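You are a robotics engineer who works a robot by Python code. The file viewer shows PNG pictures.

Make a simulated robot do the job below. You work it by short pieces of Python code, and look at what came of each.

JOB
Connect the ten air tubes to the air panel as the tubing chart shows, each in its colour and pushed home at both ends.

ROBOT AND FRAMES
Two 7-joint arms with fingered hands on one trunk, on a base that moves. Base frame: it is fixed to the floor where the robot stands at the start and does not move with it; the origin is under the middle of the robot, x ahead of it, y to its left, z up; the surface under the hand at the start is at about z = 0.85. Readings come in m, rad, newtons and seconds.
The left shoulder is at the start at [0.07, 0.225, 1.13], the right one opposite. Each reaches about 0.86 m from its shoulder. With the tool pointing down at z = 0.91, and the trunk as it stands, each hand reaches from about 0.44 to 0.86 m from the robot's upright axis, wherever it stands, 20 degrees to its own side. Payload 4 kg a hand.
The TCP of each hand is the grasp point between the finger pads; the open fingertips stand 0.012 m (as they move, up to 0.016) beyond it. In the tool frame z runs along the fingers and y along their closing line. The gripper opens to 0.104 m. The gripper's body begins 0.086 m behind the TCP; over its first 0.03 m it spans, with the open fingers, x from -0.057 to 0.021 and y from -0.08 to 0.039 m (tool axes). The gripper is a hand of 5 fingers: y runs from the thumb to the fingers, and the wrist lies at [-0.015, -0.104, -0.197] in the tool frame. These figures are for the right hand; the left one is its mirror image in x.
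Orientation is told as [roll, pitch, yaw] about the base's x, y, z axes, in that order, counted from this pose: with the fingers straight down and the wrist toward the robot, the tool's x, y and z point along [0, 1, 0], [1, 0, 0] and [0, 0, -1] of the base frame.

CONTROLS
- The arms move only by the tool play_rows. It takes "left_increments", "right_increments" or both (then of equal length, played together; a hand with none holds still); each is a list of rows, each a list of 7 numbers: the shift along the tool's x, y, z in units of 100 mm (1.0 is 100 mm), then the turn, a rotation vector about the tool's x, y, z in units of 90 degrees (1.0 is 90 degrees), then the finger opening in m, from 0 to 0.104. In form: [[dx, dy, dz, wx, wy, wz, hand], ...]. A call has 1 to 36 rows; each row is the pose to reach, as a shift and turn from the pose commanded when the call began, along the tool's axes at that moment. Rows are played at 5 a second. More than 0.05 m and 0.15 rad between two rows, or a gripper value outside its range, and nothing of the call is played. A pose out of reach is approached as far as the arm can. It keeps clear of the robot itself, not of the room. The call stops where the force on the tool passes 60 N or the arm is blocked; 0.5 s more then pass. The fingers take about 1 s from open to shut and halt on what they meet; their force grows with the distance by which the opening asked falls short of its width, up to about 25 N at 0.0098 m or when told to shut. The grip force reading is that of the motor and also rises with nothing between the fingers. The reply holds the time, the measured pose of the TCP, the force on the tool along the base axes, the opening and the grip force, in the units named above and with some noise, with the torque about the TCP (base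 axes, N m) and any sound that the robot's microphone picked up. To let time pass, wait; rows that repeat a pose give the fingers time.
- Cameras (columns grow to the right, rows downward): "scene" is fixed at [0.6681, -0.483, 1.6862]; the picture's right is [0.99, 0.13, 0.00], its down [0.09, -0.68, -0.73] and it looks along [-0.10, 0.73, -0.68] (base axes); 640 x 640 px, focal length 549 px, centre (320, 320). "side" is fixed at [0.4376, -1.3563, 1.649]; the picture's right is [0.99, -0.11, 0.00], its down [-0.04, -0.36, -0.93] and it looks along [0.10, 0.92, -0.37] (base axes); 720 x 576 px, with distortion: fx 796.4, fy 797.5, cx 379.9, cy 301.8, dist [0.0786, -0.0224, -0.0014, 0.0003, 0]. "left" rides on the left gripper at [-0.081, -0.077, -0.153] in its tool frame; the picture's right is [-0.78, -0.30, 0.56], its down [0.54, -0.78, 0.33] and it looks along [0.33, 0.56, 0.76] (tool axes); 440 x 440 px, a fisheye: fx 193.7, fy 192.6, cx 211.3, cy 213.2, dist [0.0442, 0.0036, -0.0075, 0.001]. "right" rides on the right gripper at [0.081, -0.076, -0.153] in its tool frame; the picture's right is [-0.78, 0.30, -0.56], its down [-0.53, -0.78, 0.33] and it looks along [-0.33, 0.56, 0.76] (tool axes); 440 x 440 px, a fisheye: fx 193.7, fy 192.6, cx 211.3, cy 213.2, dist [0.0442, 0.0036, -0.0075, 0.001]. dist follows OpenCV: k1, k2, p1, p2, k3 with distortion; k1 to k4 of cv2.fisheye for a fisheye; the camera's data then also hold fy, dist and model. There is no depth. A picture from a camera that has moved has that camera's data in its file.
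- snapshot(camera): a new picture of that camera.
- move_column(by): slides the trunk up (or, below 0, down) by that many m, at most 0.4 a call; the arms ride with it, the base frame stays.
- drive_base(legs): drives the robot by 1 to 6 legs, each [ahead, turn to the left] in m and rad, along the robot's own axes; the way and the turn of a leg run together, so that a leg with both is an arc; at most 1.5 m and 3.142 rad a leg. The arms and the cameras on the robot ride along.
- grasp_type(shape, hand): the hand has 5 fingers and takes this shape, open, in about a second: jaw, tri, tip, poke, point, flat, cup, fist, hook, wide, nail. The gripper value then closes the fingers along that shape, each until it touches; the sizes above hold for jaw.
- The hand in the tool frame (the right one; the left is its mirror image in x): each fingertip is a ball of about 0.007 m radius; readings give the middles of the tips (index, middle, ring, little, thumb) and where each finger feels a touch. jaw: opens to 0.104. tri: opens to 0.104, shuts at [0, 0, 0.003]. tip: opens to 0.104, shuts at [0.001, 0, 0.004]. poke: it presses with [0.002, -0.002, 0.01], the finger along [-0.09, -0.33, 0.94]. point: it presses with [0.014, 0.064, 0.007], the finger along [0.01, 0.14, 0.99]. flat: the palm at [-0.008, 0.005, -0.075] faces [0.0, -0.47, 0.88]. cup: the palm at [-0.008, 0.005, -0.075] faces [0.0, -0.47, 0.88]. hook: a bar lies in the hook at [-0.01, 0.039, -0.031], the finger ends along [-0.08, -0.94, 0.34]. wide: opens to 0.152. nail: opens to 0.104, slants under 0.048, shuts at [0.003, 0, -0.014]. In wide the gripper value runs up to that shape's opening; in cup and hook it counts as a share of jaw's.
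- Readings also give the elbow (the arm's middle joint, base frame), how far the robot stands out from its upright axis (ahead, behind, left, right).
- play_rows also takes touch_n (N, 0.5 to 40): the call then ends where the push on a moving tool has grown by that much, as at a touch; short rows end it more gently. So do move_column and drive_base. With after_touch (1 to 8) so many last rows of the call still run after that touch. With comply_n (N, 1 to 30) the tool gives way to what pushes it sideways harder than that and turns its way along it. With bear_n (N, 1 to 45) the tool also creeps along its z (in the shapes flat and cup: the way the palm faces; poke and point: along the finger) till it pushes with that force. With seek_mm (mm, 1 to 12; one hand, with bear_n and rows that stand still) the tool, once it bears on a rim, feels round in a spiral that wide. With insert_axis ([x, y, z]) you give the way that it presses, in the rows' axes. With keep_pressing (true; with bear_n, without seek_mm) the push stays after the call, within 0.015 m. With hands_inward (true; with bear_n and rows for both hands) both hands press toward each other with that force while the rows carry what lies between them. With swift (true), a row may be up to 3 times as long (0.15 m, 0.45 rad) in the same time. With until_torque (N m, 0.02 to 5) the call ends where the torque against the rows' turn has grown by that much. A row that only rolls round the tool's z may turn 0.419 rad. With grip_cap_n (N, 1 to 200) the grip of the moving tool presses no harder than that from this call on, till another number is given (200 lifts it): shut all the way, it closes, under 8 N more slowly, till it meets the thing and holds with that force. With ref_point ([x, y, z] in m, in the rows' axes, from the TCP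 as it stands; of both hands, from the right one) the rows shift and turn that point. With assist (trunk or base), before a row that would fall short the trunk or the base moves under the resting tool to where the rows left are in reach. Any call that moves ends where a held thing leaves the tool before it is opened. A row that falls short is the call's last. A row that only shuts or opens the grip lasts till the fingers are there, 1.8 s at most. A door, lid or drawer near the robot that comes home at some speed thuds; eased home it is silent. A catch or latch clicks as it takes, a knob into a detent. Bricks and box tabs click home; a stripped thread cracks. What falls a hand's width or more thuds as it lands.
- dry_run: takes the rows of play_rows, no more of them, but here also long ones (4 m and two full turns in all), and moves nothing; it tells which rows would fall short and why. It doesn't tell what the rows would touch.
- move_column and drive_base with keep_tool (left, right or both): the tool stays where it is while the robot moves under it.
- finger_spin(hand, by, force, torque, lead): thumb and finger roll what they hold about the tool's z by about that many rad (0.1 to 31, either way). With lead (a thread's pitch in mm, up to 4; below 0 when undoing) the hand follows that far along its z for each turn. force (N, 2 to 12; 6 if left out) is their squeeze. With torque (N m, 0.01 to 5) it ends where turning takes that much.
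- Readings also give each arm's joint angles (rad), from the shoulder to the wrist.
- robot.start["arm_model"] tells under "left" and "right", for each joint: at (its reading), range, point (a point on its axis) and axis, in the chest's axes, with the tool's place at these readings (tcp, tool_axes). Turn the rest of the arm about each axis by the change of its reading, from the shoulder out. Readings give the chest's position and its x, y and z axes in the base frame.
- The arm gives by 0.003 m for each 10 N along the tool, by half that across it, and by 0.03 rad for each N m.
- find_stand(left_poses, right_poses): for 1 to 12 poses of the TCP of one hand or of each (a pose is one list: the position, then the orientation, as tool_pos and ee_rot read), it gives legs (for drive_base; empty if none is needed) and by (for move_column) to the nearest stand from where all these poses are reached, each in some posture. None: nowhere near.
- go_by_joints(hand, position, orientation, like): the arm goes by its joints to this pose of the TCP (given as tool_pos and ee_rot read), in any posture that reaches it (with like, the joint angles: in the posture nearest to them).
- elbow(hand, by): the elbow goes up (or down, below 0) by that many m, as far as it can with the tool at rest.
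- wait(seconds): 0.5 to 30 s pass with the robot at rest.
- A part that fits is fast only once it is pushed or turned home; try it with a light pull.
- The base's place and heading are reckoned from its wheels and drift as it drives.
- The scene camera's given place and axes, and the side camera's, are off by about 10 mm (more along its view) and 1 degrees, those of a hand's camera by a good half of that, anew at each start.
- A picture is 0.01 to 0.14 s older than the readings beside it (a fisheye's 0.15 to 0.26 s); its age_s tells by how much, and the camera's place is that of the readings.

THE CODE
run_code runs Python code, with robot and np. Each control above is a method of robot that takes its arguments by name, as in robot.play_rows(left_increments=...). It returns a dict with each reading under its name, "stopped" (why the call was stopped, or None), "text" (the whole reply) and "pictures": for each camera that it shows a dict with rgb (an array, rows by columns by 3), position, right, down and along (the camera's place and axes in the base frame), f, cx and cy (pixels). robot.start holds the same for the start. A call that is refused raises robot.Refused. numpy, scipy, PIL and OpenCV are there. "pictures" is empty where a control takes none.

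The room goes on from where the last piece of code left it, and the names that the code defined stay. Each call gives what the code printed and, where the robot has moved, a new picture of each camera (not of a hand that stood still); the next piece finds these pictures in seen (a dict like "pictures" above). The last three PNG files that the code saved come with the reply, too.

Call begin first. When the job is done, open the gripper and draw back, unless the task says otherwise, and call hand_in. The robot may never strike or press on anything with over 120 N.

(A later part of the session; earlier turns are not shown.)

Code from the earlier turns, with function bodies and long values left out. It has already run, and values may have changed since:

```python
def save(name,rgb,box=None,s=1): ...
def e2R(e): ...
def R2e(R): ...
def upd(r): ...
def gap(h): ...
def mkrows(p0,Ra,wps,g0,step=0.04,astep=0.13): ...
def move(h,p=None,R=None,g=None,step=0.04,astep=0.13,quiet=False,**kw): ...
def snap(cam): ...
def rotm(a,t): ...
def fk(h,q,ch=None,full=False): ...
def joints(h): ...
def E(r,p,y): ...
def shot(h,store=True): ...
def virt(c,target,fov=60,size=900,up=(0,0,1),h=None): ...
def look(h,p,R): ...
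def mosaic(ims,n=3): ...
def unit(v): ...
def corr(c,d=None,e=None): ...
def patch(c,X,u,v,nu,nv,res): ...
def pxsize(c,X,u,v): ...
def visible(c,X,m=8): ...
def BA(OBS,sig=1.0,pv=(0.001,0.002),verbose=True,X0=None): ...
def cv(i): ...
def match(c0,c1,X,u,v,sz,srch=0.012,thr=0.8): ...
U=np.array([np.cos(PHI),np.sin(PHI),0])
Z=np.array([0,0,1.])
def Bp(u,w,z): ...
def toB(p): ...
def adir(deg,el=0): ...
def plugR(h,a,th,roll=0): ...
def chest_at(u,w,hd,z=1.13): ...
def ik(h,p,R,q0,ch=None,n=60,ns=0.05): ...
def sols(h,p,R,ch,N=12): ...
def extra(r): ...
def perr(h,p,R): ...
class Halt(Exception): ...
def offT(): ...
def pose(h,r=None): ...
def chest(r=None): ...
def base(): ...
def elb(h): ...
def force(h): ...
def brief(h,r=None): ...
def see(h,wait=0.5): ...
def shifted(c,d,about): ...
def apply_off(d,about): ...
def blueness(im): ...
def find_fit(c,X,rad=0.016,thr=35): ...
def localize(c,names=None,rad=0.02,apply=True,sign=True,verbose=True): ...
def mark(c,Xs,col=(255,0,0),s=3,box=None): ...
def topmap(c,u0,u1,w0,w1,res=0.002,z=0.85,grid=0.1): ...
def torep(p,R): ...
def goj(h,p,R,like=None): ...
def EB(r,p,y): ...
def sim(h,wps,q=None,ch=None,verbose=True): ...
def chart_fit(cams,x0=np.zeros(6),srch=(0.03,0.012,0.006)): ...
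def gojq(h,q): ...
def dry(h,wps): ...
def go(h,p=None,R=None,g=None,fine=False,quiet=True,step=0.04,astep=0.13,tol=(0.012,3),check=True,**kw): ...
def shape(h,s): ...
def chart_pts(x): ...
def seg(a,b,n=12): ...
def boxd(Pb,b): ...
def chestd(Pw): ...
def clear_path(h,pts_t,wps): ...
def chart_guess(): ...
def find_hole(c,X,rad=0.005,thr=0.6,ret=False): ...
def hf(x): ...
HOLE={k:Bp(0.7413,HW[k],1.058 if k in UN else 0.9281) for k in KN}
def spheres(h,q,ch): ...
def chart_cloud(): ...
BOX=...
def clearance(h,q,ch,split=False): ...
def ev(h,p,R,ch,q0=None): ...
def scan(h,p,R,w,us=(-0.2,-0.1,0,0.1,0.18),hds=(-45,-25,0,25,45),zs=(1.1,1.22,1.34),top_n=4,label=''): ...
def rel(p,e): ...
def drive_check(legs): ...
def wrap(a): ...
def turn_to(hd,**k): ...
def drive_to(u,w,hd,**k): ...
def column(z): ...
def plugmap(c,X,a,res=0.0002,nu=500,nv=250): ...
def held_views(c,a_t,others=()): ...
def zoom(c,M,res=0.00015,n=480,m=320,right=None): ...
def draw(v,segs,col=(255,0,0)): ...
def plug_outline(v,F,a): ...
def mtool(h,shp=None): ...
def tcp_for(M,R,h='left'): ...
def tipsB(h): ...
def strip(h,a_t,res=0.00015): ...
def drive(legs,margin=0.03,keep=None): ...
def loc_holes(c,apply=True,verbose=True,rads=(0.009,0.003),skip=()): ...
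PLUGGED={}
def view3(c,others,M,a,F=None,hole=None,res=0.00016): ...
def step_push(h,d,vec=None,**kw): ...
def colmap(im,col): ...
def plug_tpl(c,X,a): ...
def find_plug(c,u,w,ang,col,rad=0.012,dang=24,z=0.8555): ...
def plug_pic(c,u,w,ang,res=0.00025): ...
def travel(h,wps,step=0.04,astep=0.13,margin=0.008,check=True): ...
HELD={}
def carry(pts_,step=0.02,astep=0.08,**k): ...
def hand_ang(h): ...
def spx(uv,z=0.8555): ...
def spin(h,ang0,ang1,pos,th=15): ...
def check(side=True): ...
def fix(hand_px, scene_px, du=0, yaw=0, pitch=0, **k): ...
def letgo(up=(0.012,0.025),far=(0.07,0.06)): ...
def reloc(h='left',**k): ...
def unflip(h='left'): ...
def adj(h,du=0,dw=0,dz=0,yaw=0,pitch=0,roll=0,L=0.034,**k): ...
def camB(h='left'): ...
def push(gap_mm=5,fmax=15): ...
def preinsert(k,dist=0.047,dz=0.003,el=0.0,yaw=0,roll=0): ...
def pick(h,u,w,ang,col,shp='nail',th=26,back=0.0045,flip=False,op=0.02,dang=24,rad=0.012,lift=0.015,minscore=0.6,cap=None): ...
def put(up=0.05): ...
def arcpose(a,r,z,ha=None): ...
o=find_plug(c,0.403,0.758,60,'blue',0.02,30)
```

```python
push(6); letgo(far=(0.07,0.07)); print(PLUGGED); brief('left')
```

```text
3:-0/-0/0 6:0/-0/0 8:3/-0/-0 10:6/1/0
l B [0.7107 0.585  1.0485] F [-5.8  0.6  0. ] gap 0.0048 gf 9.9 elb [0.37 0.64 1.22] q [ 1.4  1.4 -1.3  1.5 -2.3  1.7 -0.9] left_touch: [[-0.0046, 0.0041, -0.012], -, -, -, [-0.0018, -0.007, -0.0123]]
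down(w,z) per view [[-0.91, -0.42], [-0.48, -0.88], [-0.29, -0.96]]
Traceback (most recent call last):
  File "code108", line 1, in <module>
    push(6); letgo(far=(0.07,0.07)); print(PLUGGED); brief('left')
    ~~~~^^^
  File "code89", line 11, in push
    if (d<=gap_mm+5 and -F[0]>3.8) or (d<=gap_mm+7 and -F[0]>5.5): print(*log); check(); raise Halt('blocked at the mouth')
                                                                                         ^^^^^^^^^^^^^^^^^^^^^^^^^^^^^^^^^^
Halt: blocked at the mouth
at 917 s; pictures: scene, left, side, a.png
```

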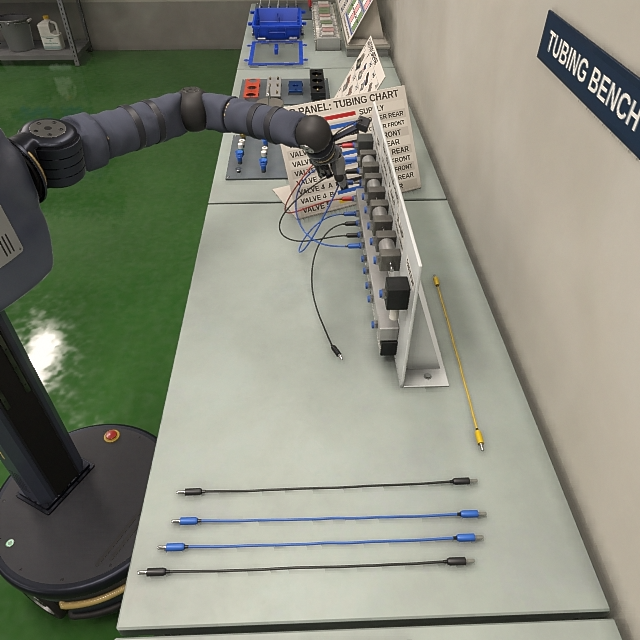

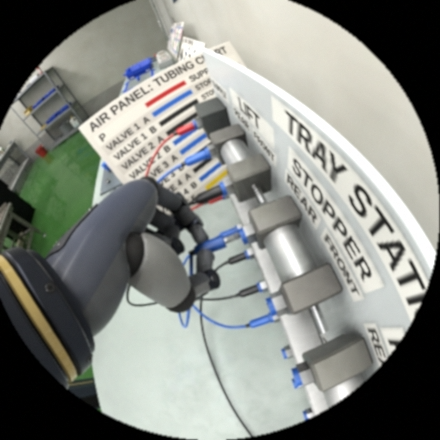

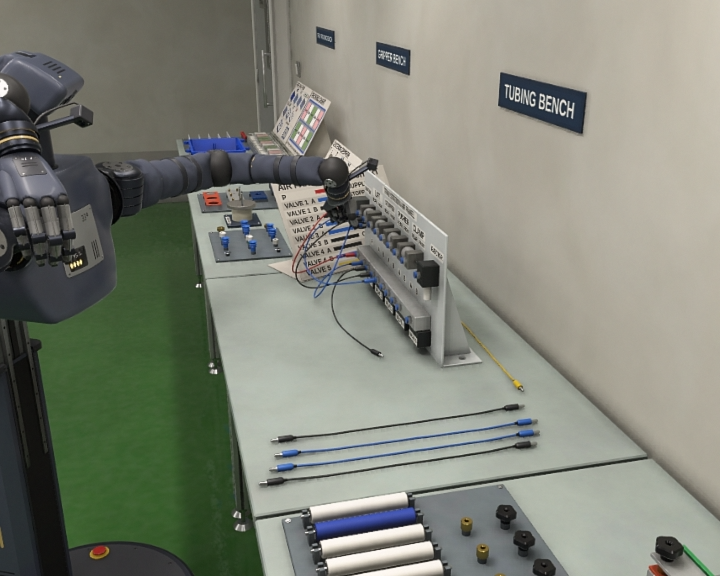

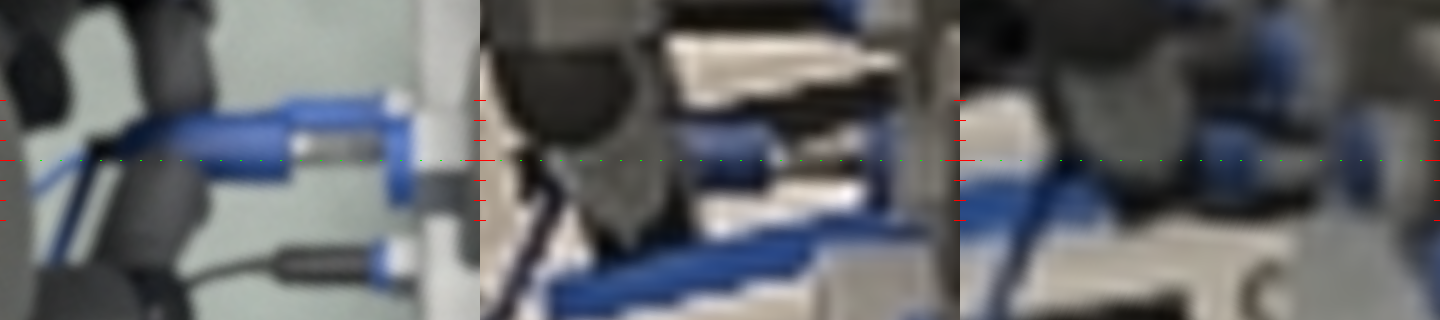

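```python
step_push('left',-0.006); check()
```

```text
l B [0.7083 0.5861 1.0474] F [-0.3  0.1  0.1] gap 0.0048 gf 4.7 elb [0.36 0.64 1.22] q [ 1.4  1.4 -1.3  1.5 -2.3  1.7 -0.9] left_touch: [[-0.0031, 0.0041, -0.0106], -, -, -, [-0.003, -0.0077, -0.0129]]
down(w,z) per view [[-0.91, -0.41], [-0.48, -0.88], [-0.29, -0.96]]
at 919 s; pictures: scene, left, side, a.png
```

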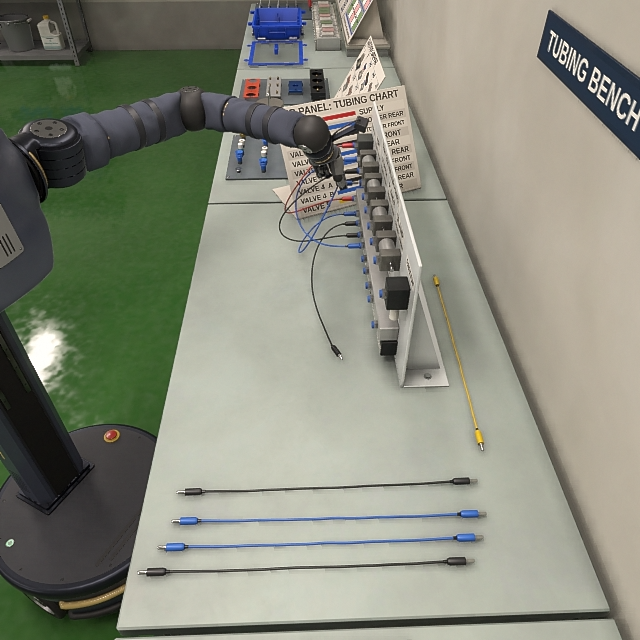

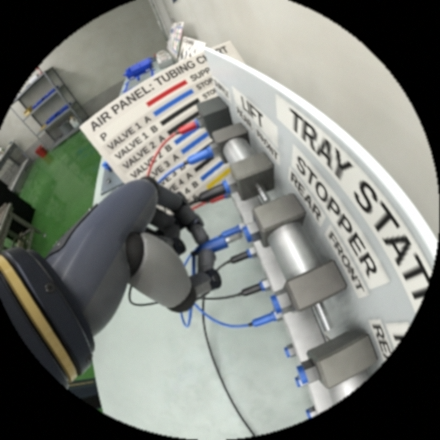

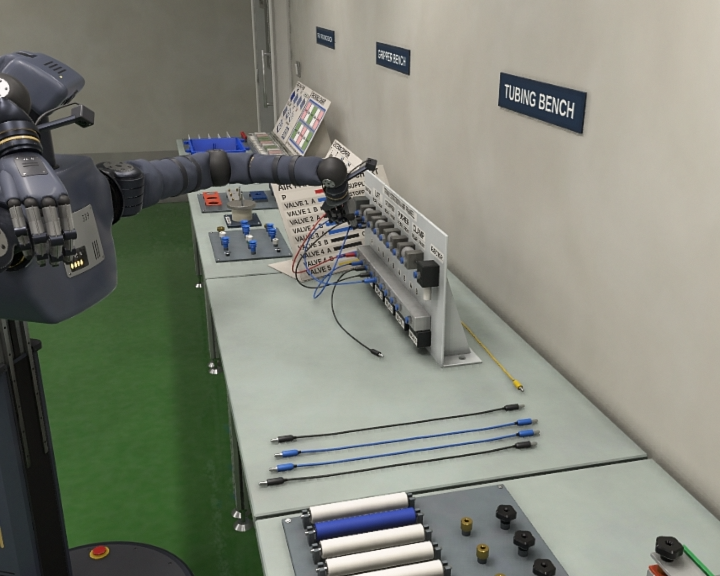

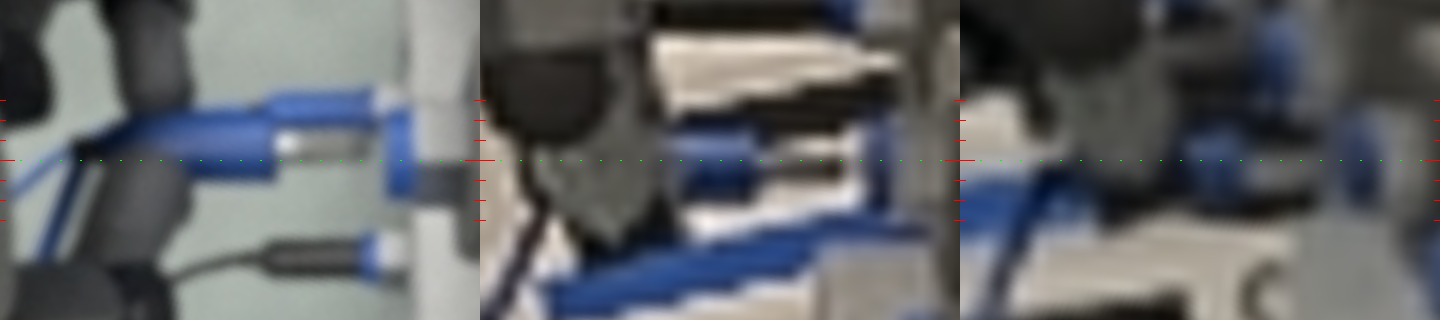

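```python
fix(-10,-3); check()
```

```text
fix dw,dz mm [-2.   0.6]
l B [0.7079 0.5819 1.0477] F [-0.5  0.1  0. ] gap 0.0048 gf 4.2 elb [0.37 0.64 1.22] q [ 1.4  1.4 -1.3  1.5 -2.3  1.8 -0.9] left_touch: [[-0.0036, 0.0044, -0.0105], -, -, -, [-0.0027, -0.0069, -0.0117]]
down(w,z) per view [[-0.91, -0.42], [-0.48, -0.88], [-0.29, -0.96]]
at 920 s; pictures: scene, side, a.png
```

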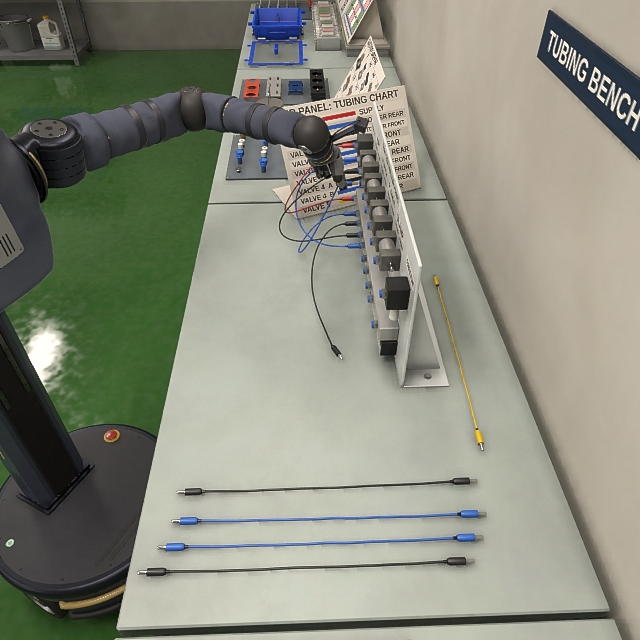

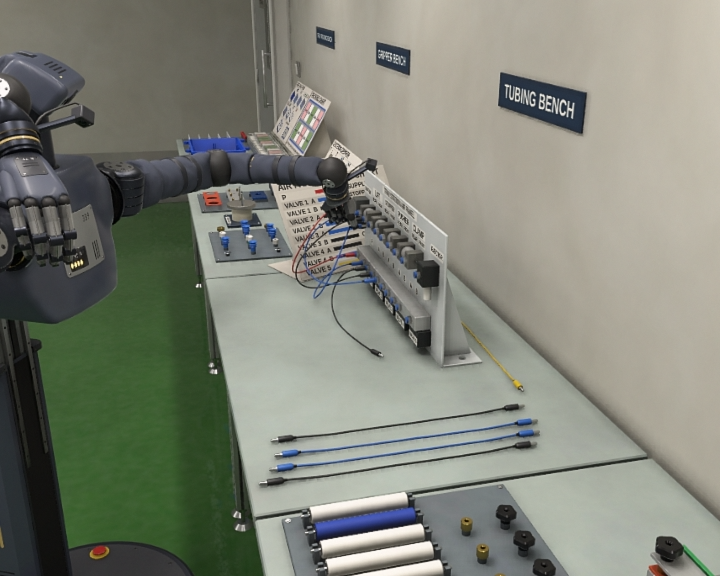

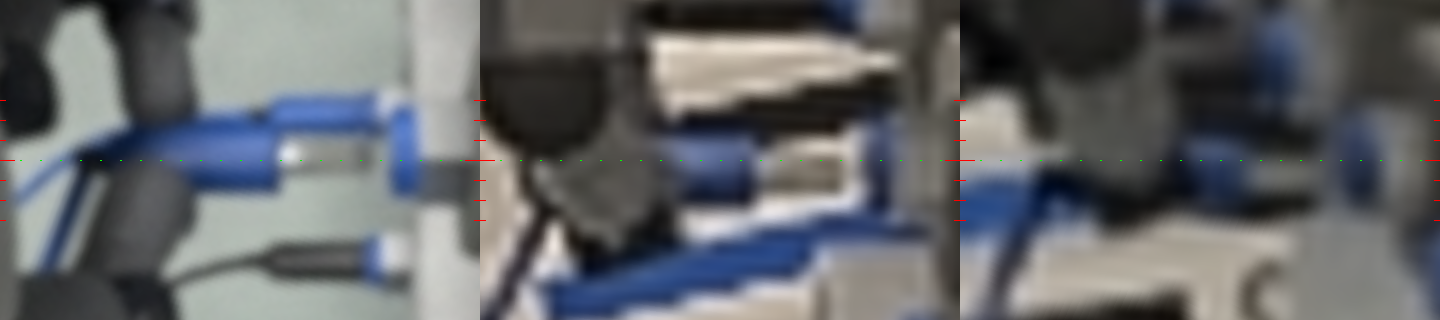

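```python
fix(1,5); push(3); letgo(far=(0.07,0.07)); print(PLUGGED); brief('left')
```

```text
fix dw,dz mm [-0.3  1.1]
3:-0/0/-0 5:0/-0/-0 7:2/-1/-0 9:3/-1/-0 11:3/-1/-1 13:5/-0/-1 15:5/-2/-0 17:8/-2/-1 19:11/-1/-2 21:9/-2/-1 heard: snap 23:10/-1/-2 25:15/-2/-3
pull -11 -7 -5 1 3 5
{'1A': 'blue', '1B': 'black', '2A': 'black', 'P': 'red', 'SUP': 'red', '2B': 'blue', 'LR': 'blue', 'LF': 'black', 'SR': 'blue'}
l B [0.654  0.5854 1.1194] F [ 0.1 -0.1  0.2] gap 0.0167 gf 0.1 elb [0.34 0.66 1.23] q [ 1.5  1.5 -1.2  1.7 -2.3  2.  -0.9]
at 939 s; pictures: scene, left, side, a.png
```

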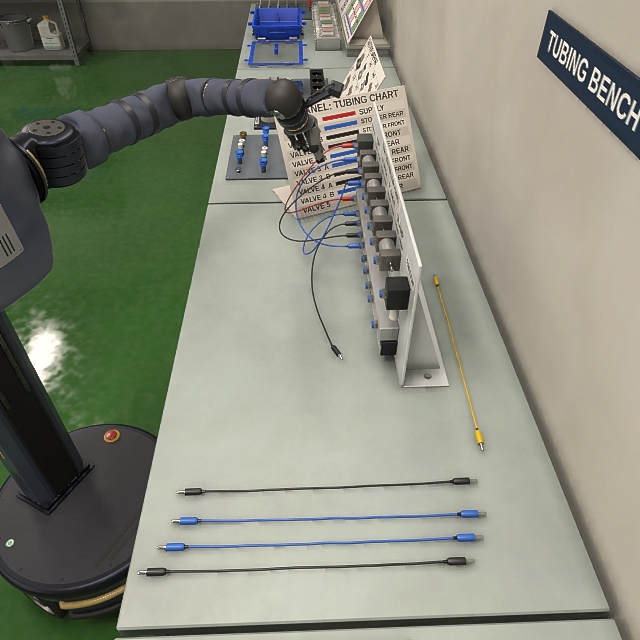

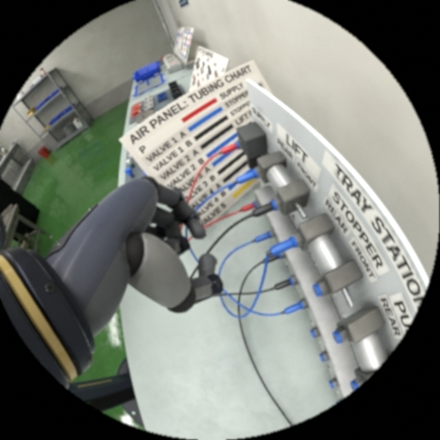

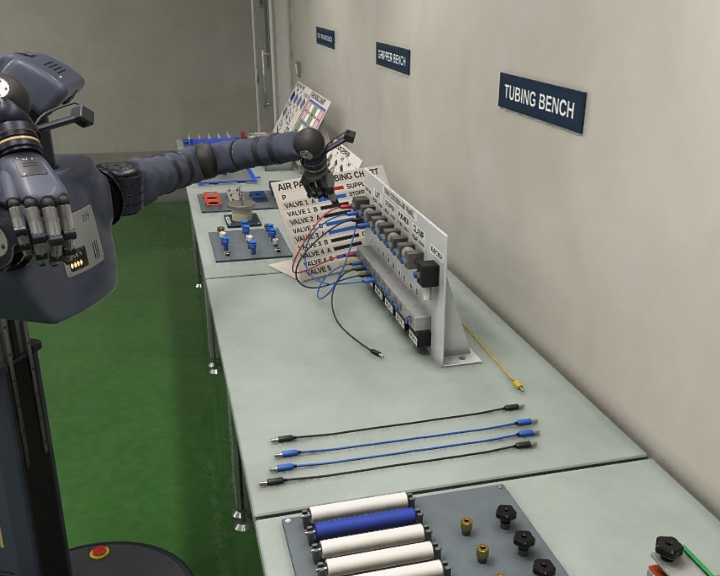

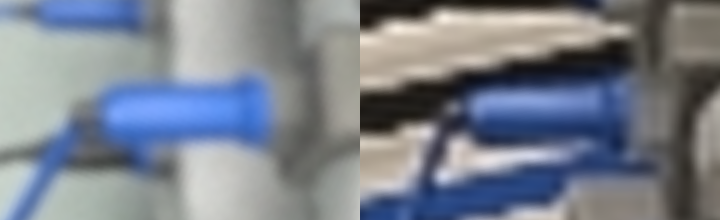

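```python
c=see('scene'); u,w=spx((336,352)); o=find_plug(c,u,w,-55,'black',0.02,30); print(o)
travel('left',[(Bp(0.60,0.52,1.11),plugR('left',adir(-5),30)),(Bp(0.57,0.33,1.02),plugR('left',adir(-35),22)),(Bp(0.60,0.27,0.95),plugR('left',adir(o[2]),18))])
pick('left',o[0],o[1],o[2],'black',th=18)
```

```text
(0.6699114198735779, 0.2252845280936, -67.0, 0.8772886395454407)
plug at [0.6685 0.2286] -65.0 score 0.90
tips z [0.8576 0.8594] ['left_touch: [-, -, -, -, [0.0015, -0.0205, -0.0065]]']
gap 0.0065 0.0061 gf 2.9
at 955 s; pictures: scene, left, side, pk.png
```

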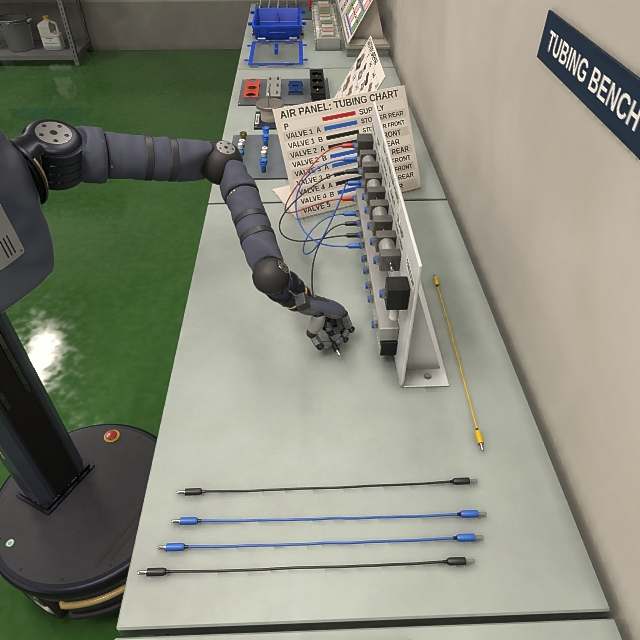

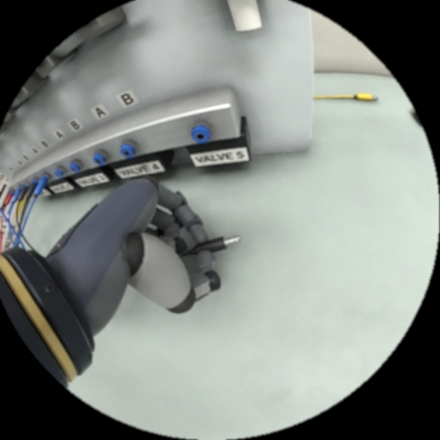

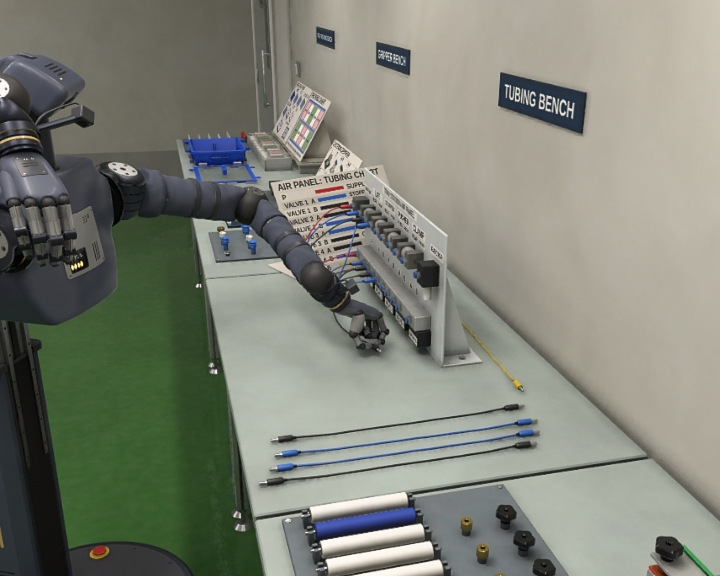

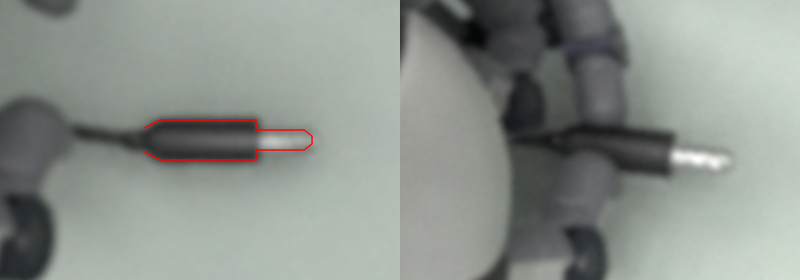

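```python
def preinsert(k,dist=0.047,dz=0.003,el=0.0,yaw=0,roll=0):
    h=HELD['h']; R=plugR(h,adir(yaw,el),HELD['th'],roll); Mi=HOLE[k]-U*dist+Z*dz
    travel(h,[(tcp_for(Mi-U*0.045+Z*0.012,R,h),R)],step=0.02,astep=0.08)
    c=see(h); c2=loc_holes(c)
    travel(h,[(tcp_for(Mi,R,h),R)],step=0.012); step_push(h,0.0,grip_cap_n=10); go(h,tcp_for(Mi,R,h),R,fine=True)
    HELD['k']=k; check(); print('cam',camB(h))
carry([(0.62,0.26,0.90,-50),(0.48,0.36,0.93,-15),(0.44,0.50,0.98,0),(0.52,0.52,1.06,0),(0.60,0.515,1.075,0)])
brief('left')
preinsert('SF',dz=0.004,el=1,yaw=3)
```

```text
l B [0.6    0.515  1.0598] F [0.2 1.3 0.4] gap 0.006 gf 3.5 elb [0.34 0.64 1.34] q [-0.4  2.   0.2  2.  -1.9  1.6 -0.4] left_touch: [[-0.0033, 0.0044, -0.013], -, -, -, [-0.0029, -0.0071, -0.0129]]
loc_holes: only 0
l B [0.6952 0.5165 1.049 ] F [-0.1 -0.1 -0.7] gap 0.0055 gf 4.1 elb [0.39 0.57 1.36] q [-0.7  2.2  0.3  1.5 -1.8  1.4 -0.5] left_touch: [[-0.0028, 0.0035, -0.0125], -, -, -, [-0.0028, -0.0069, -0.0132]]
down(w,z) per view [[-0.9, -0.43], [-0.5, -0.86], [-0.29, -0.96]]
cam [0.726 0.441 1.22 ]
at 969 s; pictures: scene, left, side, a.png
```

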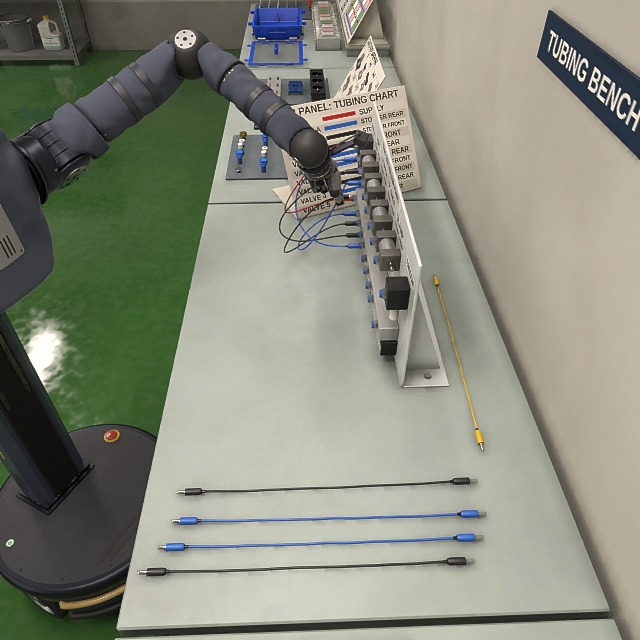

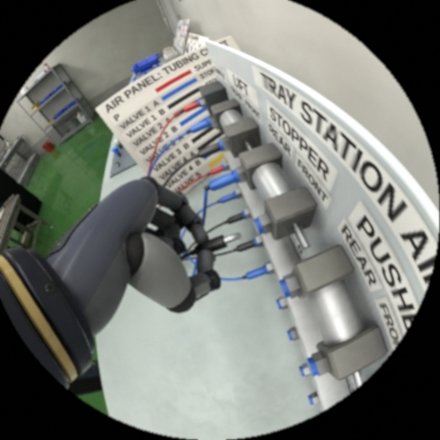

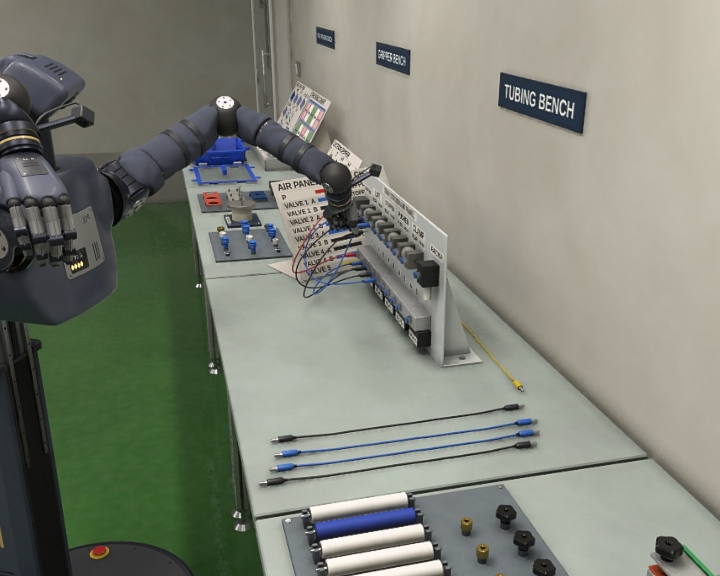

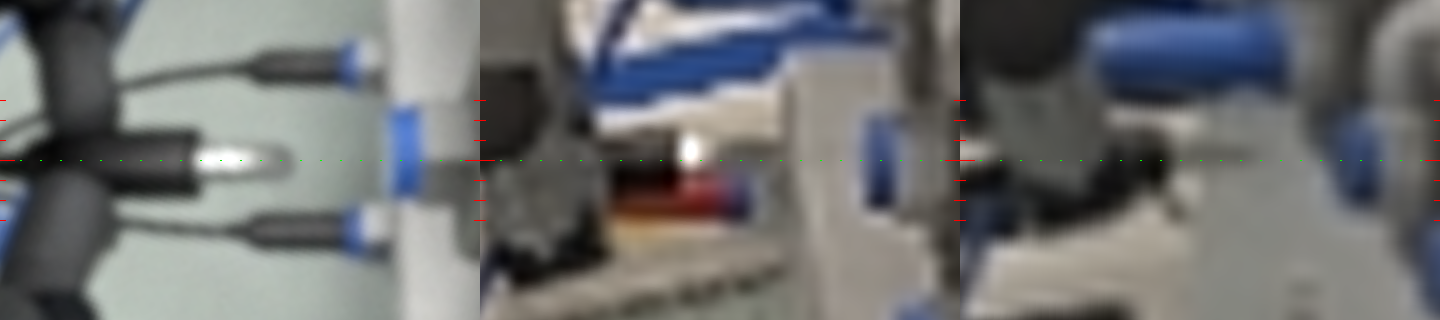

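```python
fix(10,-4,du=11); check()
```

```text
fix dw,dz mm [ 2.9 -2.5]
l B [0.705  0.5177 1.0465] F [-0.1 -0.3 -0.1] gap 0.0055 gf 4.2 elb [0.39 0.57 1.35] q [-0.8  2.2  0.3  1.5 -1.7  1.4 -0.5] left_touch: [[-0.0026, 0.0038, -0.0118], -, -, -, [-0.0032, -0.0066, -0.012]]
down(w,z) per view [[-0.91, -0.41], [-0.5, -0.86], [-0.29, -0.96]]
at 971 s; pictures: scene, left, side, a.png
```

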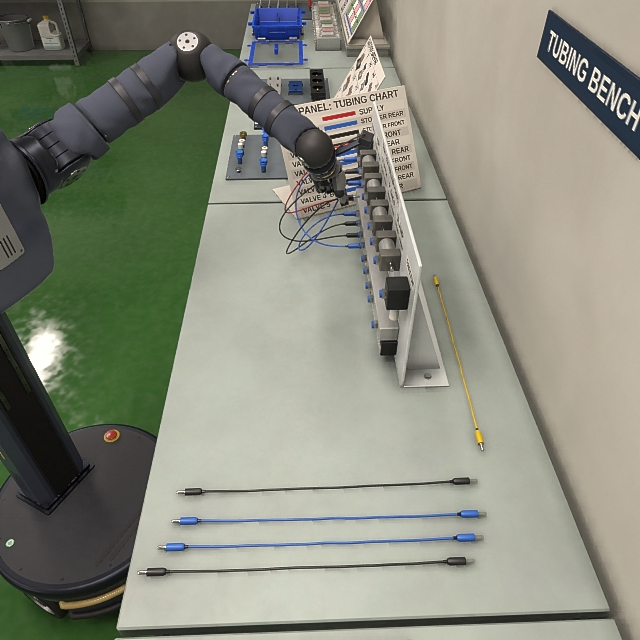

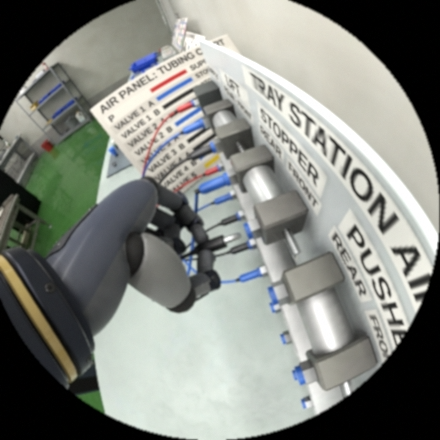

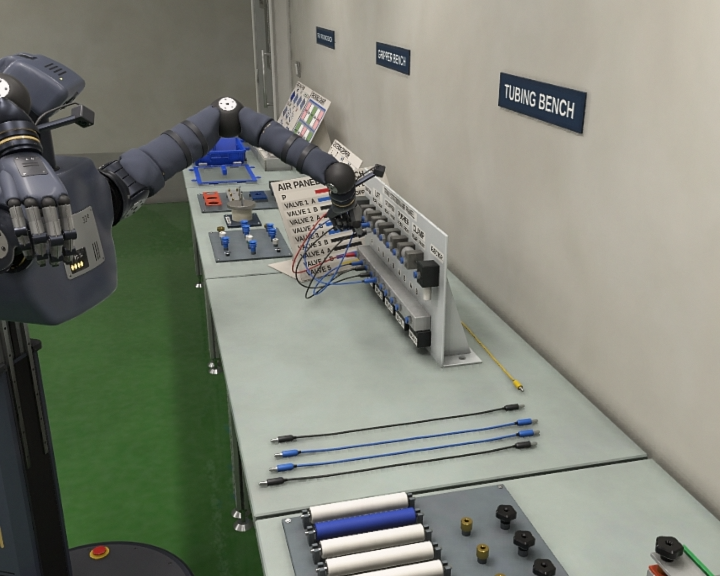

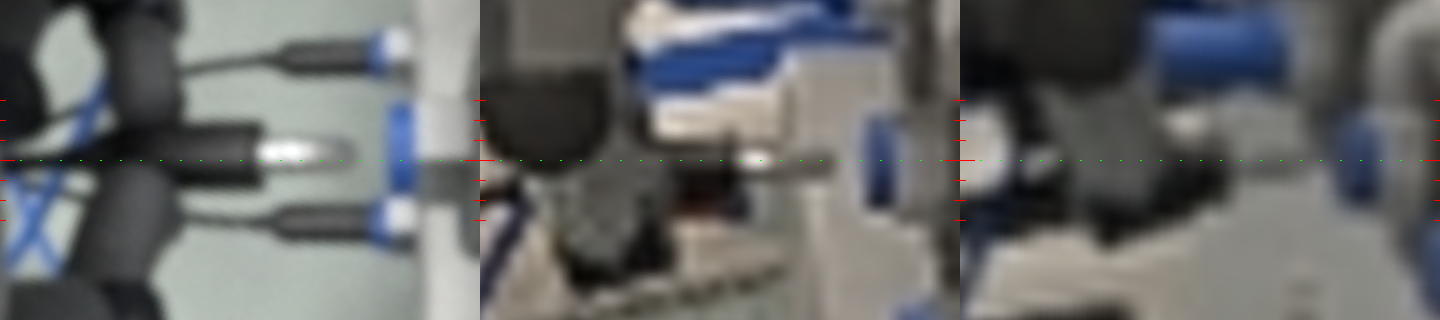

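```python
fix(5,1); push(5); letgo(far=(0.07,0.07)); print(PLUGGED); brief('left')
```

```text
fix dw,dz mm [ 1.1 -0.4]
3:-1/0/0 5:0/-0/-0 7:3/-0/-0 9:1/-0/-0 11:3/-1/0 13:5/-0/-0 15:6/-2/0 17:6/-2/-0 19:9/-2/1 21:11/-2/0 23:12/-2/1 25:15/-3/1 27:16/-2/3 29:13/-2/2 heard: snap 31:12/-3/3 33:15/-2/3 35:18/-2/2
pull -14 -11 -8 -4 -1 1 4
{'1A': 'blue', '1B': 'black', '2A': 'black', 'P': 'red', 'SUP': 'red', '2B': 'blue', 'LR': 'blue', 'LF': 'black', 'SR': 'blue', 'SF': 'black'}
l B [0.6609 0.5178 1.1164] F [0.3 0.3 0.2] gap 0.0163 gf 0.1 elb [0.36 0.6  1.38] q [-0.5  2.1  0.3  1.7 -1.7  1.6 -0.6]
at 996 s; pictures: scene, left, side, a.png
```

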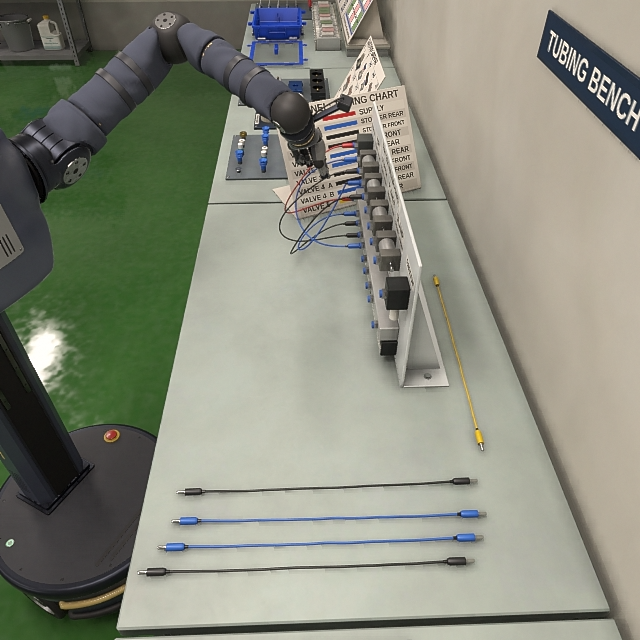

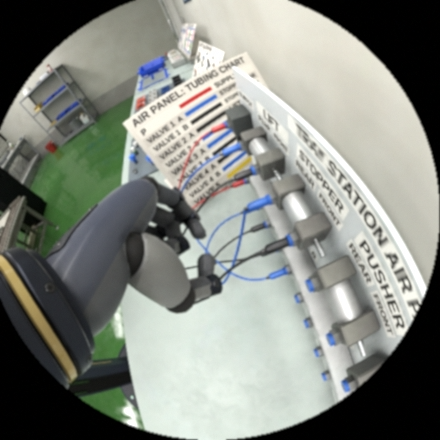

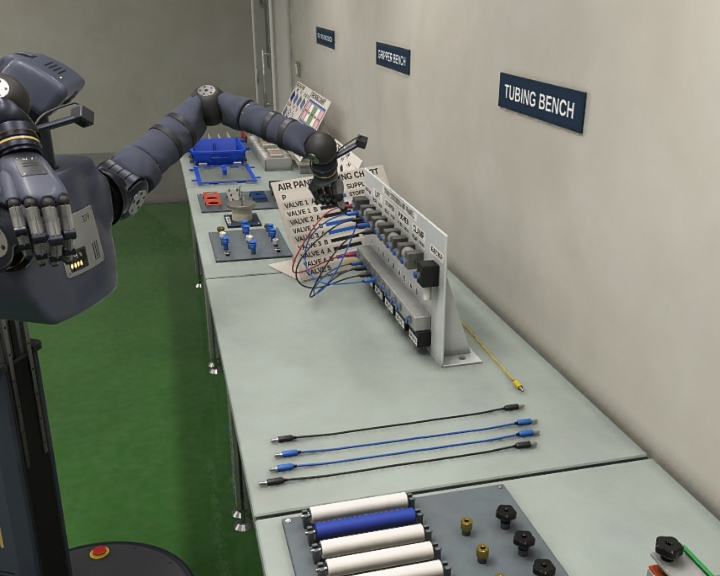

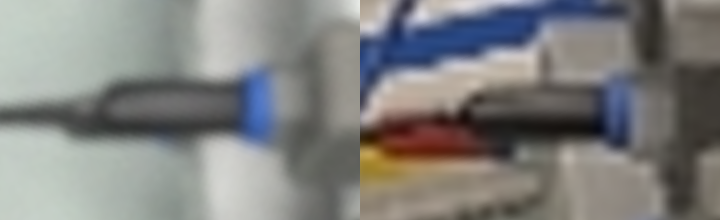

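```python
print(BOX, base(), toB(pose('right')[0]))
```

```text
{'panel': (0.795, 0.805, 0.12, 0.815, 0.85, 1.16), 'foot': (0.795, 0.9, 0.12, 0.815, 0.85, 0.856), 'gusset': (0.8, 0.86, 0.16, 0.79, 0.85, 1.03), 'upper': (0.755, 0.8, 0.255, 0.72, 1.04, 1.074), 'ufit': (0.741, 0.76, 0.16, 0.79, 1.05, 1.066), 'manif': (0.755, 0.8, 0.2, 0.76, 0.87, 0.945), 'wall': (1.04, 2, -2, 3, 0, 3), 'plate': (0.36, 0.61, 0.985, 1.35, 0.85, 0.9), 'nchart': (0.715, 0.92, 1.125, 1.55, 0.85, 1.12), 'table': (0.328, 1.04, -2, 3, 0.76, 0.849), 'rollers': (0.36, 1.0, -0.9, -0.34, 0.85, 0.93), 'sup': (0.755, 0.8, 0.757, 0.805, 0.98, 1.083), 'ej': (0.755, 0.8, 0.15, 0.19, 1.01, 1.083)} [ -0.035    0.2478 -29.299 ] [ 0.0789 -0.235   1.2906]
at 996 s; pictures: none, as the robot has not moved
```

```python
h='left'
def P_(u,w,z,ang,th): R=plugR(h,adir(ang),th); return tcp_for(Bp(u,w,z),R,h),R
tg={'k4':P_(0.41,-0.10,0.856,180,26),'k7':P_(0.37,-0.23,0.856,180,26),'3A':P_(0.72,0.453,0.93,0,26),'V5':P_(0.72,0.2245,0.93,0,26),'PR':P_(0.72,0.458,1.06,0,18),'EJ':P_(0.72,0.17,1.06,0,18),'yel':P_(0.922,-0.006,0.856,-92,0),'yel10':P_(0.922,-0.006,0.856,-92,10),'k4far':P_(0.87,-0.096,0.856,0,26)}
QN180=np.array([1.7,1.2,-1.8,1.6,-2.1,1.5,2.0])
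for st in [(-0.035,0.247,-29,1.21),(-0.035,0.0,-29,1.21),(-0.035,-0.1,-29,1.21),(0.05,-0.05,-35,1.2),(0.1,-0.05,-45,1.2)]:
    print(st)
    for k,(p,R) in tg.items():
        q,e,mg,cl=ev(h,p,R,chest_at(*st),QN180 if k in('k4','k7') else None); print('  ',k,'e %.3f mg %.2f'%(e,mg),cl,np.round(q,1))
```

```text
(-0.035, 0.247, -29, 1.21)
   k4 e 0.000 mg 0.34 (0.0, 'table', 0.04, 'table', 7) [ 1.3  0.2 -1.7  1.  -0.9  0.8  2.7]
   k7 e 0.017 mg 0.00 (-0.002, 'table', 0.039, 'table', 7) [ 1.2 -0.4 -1.3  0.  -1.2  1.   2.4]
   3A e 0.000 mg 0.44 (0.029, 'manif', 0.016, 'ufit', 10) [ 1.5  1.  -1.9  1.4 -2.3  1.6 -0.4]
   V5 e 0.000 mg 0.37 (0.03, 'manif', 0.013, 'ej', 10) [ 1.5  0.4 -2.   1.  -2.   1.6 -0.3]
   PR e 0.000 mg 0.23 (0.015, 'ufit', 0.06, 'panel', 10) [ 1.9  1.1 -1.9  1.4 -2.1  1.8 -0.7]
   EJ e 0.000 mg 0.19 (0.016, 'ufit', 0.06, 'ej', 7) [ 1.7  0.2 -2.   0.7 -1.8  1.8 -0.6]
   yel e 0.185 mg 0.01 (-0.018, 'panel', -0.001, 'panel', 7) [ 1.3  0.  -2.   0.  -1.6  0.7 -2.4]
   yel10 e 0.176 mg 0.03 (-0.018, 'panel', -0.005, 'panel', 7) [ 1.2  0.1 -1.9  0.1 -1.4  0.6 -2.4]
   k4far e 0.234 mg 0.00 (0.042, 'table', 0.079, 'table', 7) [ 1.3 -0.2 -1.9  0.  -2.1  1.3 -0.5]
(-0.035, 0.0, -29, 1.21)
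   k4 e 0.000 mg 0.39 (0.0, 'table', 0.04, 'table', 7) [ 1.3  0.9 -1.8  1.7 -1.   0.7  2.6]
   k7 e 0.000 mg 0.30 (0.0, 'table', 0.04, 'table', 7) [ 1.5  0.5 -2.1  1.6 -0.8  0.4  2.7]
   3A e 0.000 mg 0.53 (0.029, 'manif', 0.016, 'ufit', 10) [ 1.2  1.5 -1.6  1.3 -2.3  1.2 -0.8]
   V5 e 0.000 mg 0.46 (0.03, 'manif', 0.013, 'ej', 10) [ 1.5  1.1 -1.8  1.5 -2.3  1.5 -0.4]
   PR e 0.000 mg 0.47 (0.015, 'ufit', 0.06, 'panel', 10) [ 1.6  1.5 -1.6  1.2 -2.3  1.5 -1.2]
   EJ e 0.000 mg 0.23 (0.016, 'ufit', 0.06, 'ej', 7) [ 1.9  0.9 -2.   1.4 -2.   1.8 -0.6]
   yel e 0.094 mg 0.40 (-0.011, 'table', 0.033, 'panel', 8) [ 1.3  0.5 -2.   0.4 -1.6  0.6 -2.5]
   yel10 e 0.093 mg 0.38 (-0.011, 'table', 0.023, 'panel', 8) [ 1.3  0.5 -1.8  0.4 -1.5  0.5 -2.6]
   k4far e 0.106 mg 0.40 (0.019, 'table', 0.055, 'table', 7) [ 1.4  0.2 -1.9  0.4 -2.1  1.4 -0.5]
(-0.035, -0.1, -29, 1.21)
   k4 e 0.000 mg 0.55 (0.0, 'table', 0.04, 'table', 7) [ 1.1  1.2 -1.6  1.8 -1.   0.8  2.4]
   k7 e 0.000 mg 0.23 (0.0, 'table', 0.04, 'table', 7) [ 1.4  0.8 -1.9  1.8 -1.1  0.5  2.8]
   3A e 0.000 mg 0.65 (0.029, 'manif', 0.016, 'ufit', 10) [ 1.1  1.5 -1.5  1.  -2.2  1.  -1. ]
   V5 e 0.000 mg 0.51 (0.03, 'manif', 0.013, 'ej', 10) [ 1.4  1.3 -1.7  1.4 -2.4  1.4 -0.6]
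   PR e 0.000 mg 0.60 (0.015, 'ufit', 0.06, 'panel', 10) [ 1.6  1.5 -1.5  0.9 -2.3  1.3 -1.4]
   EJ e 0.000 mg 0.25 (0.016, 'ufit', 0.06, 'ej', 7) [ 1.8  1.2 -1.9  1.4 -2.1  1.8 -0.8]
   yel e 0.085 mg 0.32 (-0.011, 'table', 0.036, 'table', 7) [ 1.3  0.6 -1.9  0.4 -1.5  0.5 -2.7]
   yel10 e 0.086 mg 0.00 (-0.011, 'table', 0.029, 'table', 7) [ 1.2  0.5 -1.5  0.1 -1.3  0.6 -3. ]
   k4far e 0.069 mg 0.41 (0.011, 'table', 0.048, 'table', 7) [ 1.3  0.3 -1.9  0.4 -2.1  1.3 -0.6]
(0.05, -0.05, -35, 1.2)
   k4 e 0.000 mg 0.12 (0.0, 'table', 0.04, 'table', 7) [ 1.   1.3 -1.6  2.1 -1.4  0.6  2.9]
   k7 e 0.000 mg 0.01 (0.0, 'table', -0.024, 'table', 11) [ 0.1  0.3 -0.4  2.  -2.2  1.6  3. ]
   3A e 0.000 mg 0.58 (0.029, 'manif', 0.016, 'ufit', 10) [ 0.9  1.9 -1.5  1.6 -2.3  1.  -0.6]
   V5 e 0.000 mg 0.39 (0.03, 'manif', 0.013, 'ej', 10) [ 1.1  1.6 -1.5  1.9 -2.4  1.6 -0.3]
   PR e 0.000 mg 0.59 (0.015, 'ufit', 0.06, 'panel', 10) [ 0.9  2.  -1.2  1.5 -2.   1.3 -1.1]
   EJ e 0.006 mg 0.00 (0.013, 'ufit', 0.059, 'ej', 7) [ 1.8  1.4 -1.7  1.9 -2.1  2.  -0.6]
   yel e 0.000 mg 0.64 (0.002, 'table', 0.031, 'panel', 15) [ 1.3  0.8 -1.7  0.8 -1.9  0.7 -2.4]
   yel10 e 0.000 mg 0.54 (0.002, 'table', 0.005, 'panel', 15) [ 1.3  0.9 -1.6  0.8 -1.8  0.6 -2.5]
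   k4far e 0.001 mg 0.26 (0.001, 'table', 0.04, 'table', 7) [ 1.3  0.2 -1.9  0.3 -2.1  1.4 -0.6]
(0.1, -0.05, -45, 1.2)
   k4 e 0.041 mg 0.00 (-0.003, 'table', 0.04, 'table', 7) [ 0.5  1.5 -1.3  2.4 -1.7  0.4  3. ]
   k7 e 0.000 mg 0.08 (0.0, 'table', -0.031, 'table', 11) [-0.2  0.1 -0.1  2.3 -2.4  1.7  2.9]
   3A e 0.000 mg 0.37 (0.029, 'manif', 0.016, 'ufit', 10) [ 0.9  2.2 -1.8  1.7 -2.3  0.8 -0.4]
   V5 e 0.000 mg 0.36 (0.03, 'manif', 0.013, 'ej', 10) [ 0.7  1.9 -1.3  2.1 -2.3  1.4 -0.1]
   PR e 0.000 mg 0.20 (0.015, 'ufit', 0.06, 'panel', 10) [ 1.   2.4 -1.4  1.7 -2.   1.2 -1.1]
   EJ e 0.000 mg 0.36 (0.016, 'ufit', 0.06, 'ej', 7) [ 0.4  2.1 -0.7  2.2 -1.8  1.6 -0.3]
   yel e 0.000 mg 0.67 (0.002, 'table', 0.011, 'ej', 14) [ 1.2  1.3 -1.6  1.3 -2.2  0.8 -2. ]
   yel10 e 0.000 mg 0.80 (0.002, 'table', -0.01, 'ej', 14) [ 1.1  1.3 -1.5  1.3 -2.1  0.6 -2.1]
   k4far e 0.000 mg 0.42 (0.0, 'table', 0.04, 'table', 7) [ 1.4  0.8 -1.9  1.1 -2.1  1.6 -0.1]
at 996 s; pictures: none, as the robot has not moved
```

```python
travel('left',[(Bp(0.58,0.42,1.125),plugR('left',adir(-10),25))])
turn_to(-90); brief('left')
unflip()
drive([(base()[1]+0.05,0)]); brief('left')
```

```text
base [ -0.035   0.245 -90.09 ] 
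l B [ 0.4152 -0.2021  1.1271] F [ 0.3 -0.9  1.2] gap 0.0163 gf 0.1 elb [0.46 0.09 1.39] q [-0.4  2.1  0.4  2.1 -1.8  1.7 -0.3]
[-0.5  2.3  0.5  2.  -1.7  1.6 -0.5] [ 2.   1.1 -1.8  2.  -2.   2.  -0.6] 0.00025704463744671835 [ 0.3844 -0.2553  1.1481]
l B [ 0.3837 -0.2558  1.1486] F [0.4 0.3 0.5] gap 0.0163 gf 0.1 elb [0.48 0.03 1.29] q [ 2.   1.1 -1.8  2.  -2.   2.  -0.6]
base [ -0.04   -0.049 -89.861] 
l B [ 0.3837 -0.5494  1.148 ] F [ 0.7 -0.2  0.1] gap 0.0163 gf 0.1 elb [ 0.48 -0.26  1.29] q [ 2.   1.1 -1.8  2.  -2.   2.  -0.6]
at 1010 s; pictures: scene, right, left, side
```

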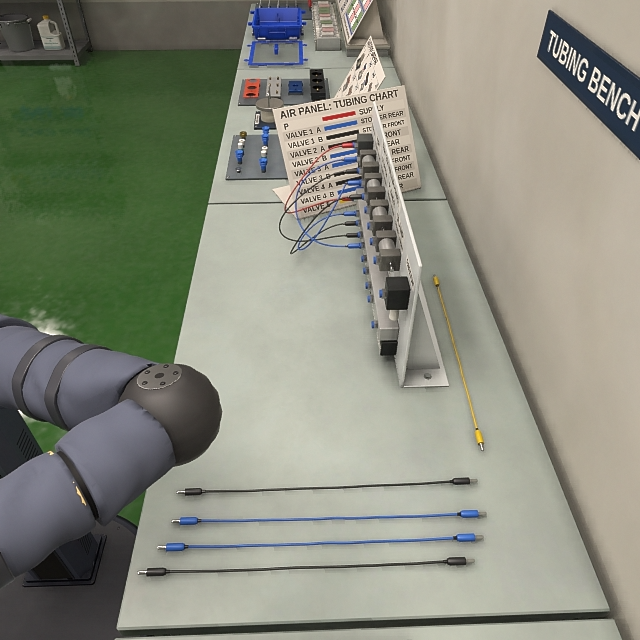

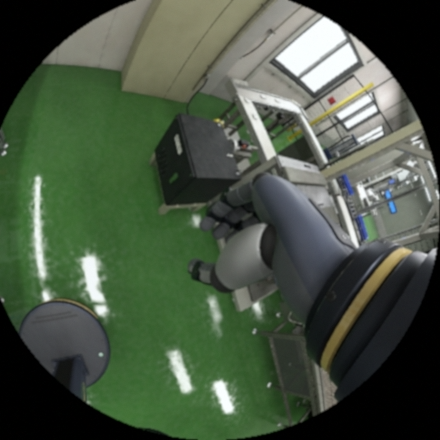

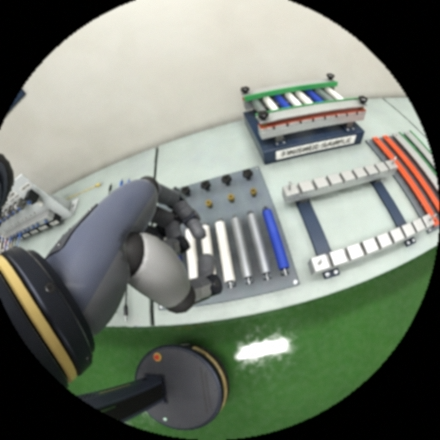

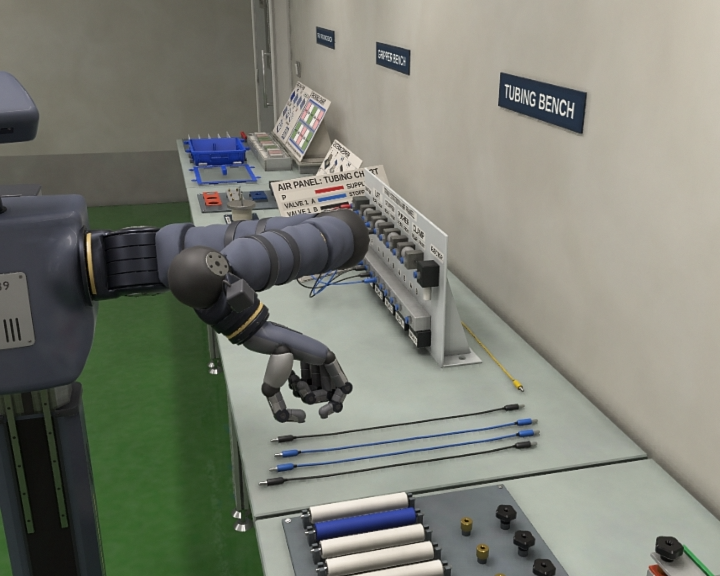

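```python
turn_to(-29); brief('left'); print(chest()[0][2])
travel('left',[(Bp(0.59,0.12,1.11),plugR('left',adir(-15),30)),(Bp(0.57,0.33,1.0),plugR('left',adir(0),26))])
r=reloc(); c=see('left'); loc_holes(c); c=see('left'); loc_holes(c); brief('left'); print(base())
save('a.png',c['rgb'],s=2)
```

```text
base [ -0.041  -0.048 -29.07 ] 
l B [0.6049 0.0741 1.148 ] F [-0.2 -0.2  0.8] gap 0.0163 gf 0.1 elb [0.4 0.3 1.3] q [ 2.   1.1 -1.8  2.  -2.   2.  -0.6]
1.2325
localize n 9 inl 9 med px 0.26 shift mm [-0.6 -1.2 -0.6] deg -0.01
holes ['PF', 'CR', 'CF'] max px 0.1 dTCP mm [-0.2 -0.2  0.3] rot deg [-0.05 -0.01  0.04]
holes ['PF', 'CR', 'CF'] max px 0.1 dTCP mm [0.1 0.3 0.1] rot deg [-0.03 -0.    0.06]
l B [0.567  0.3327 0.999 ] F [-0.3  0.1 -0.1] gap 0.0163 gf 0.1 elb [0.24 0.43 1.21] q [ 1.7  1.8 -1.9  2.1 -2.4  1.6 -0.6]
[ -0.0414  -0.049  -29.0775]
at 1017 s; pictures: scene, right, left, side, a.png
```

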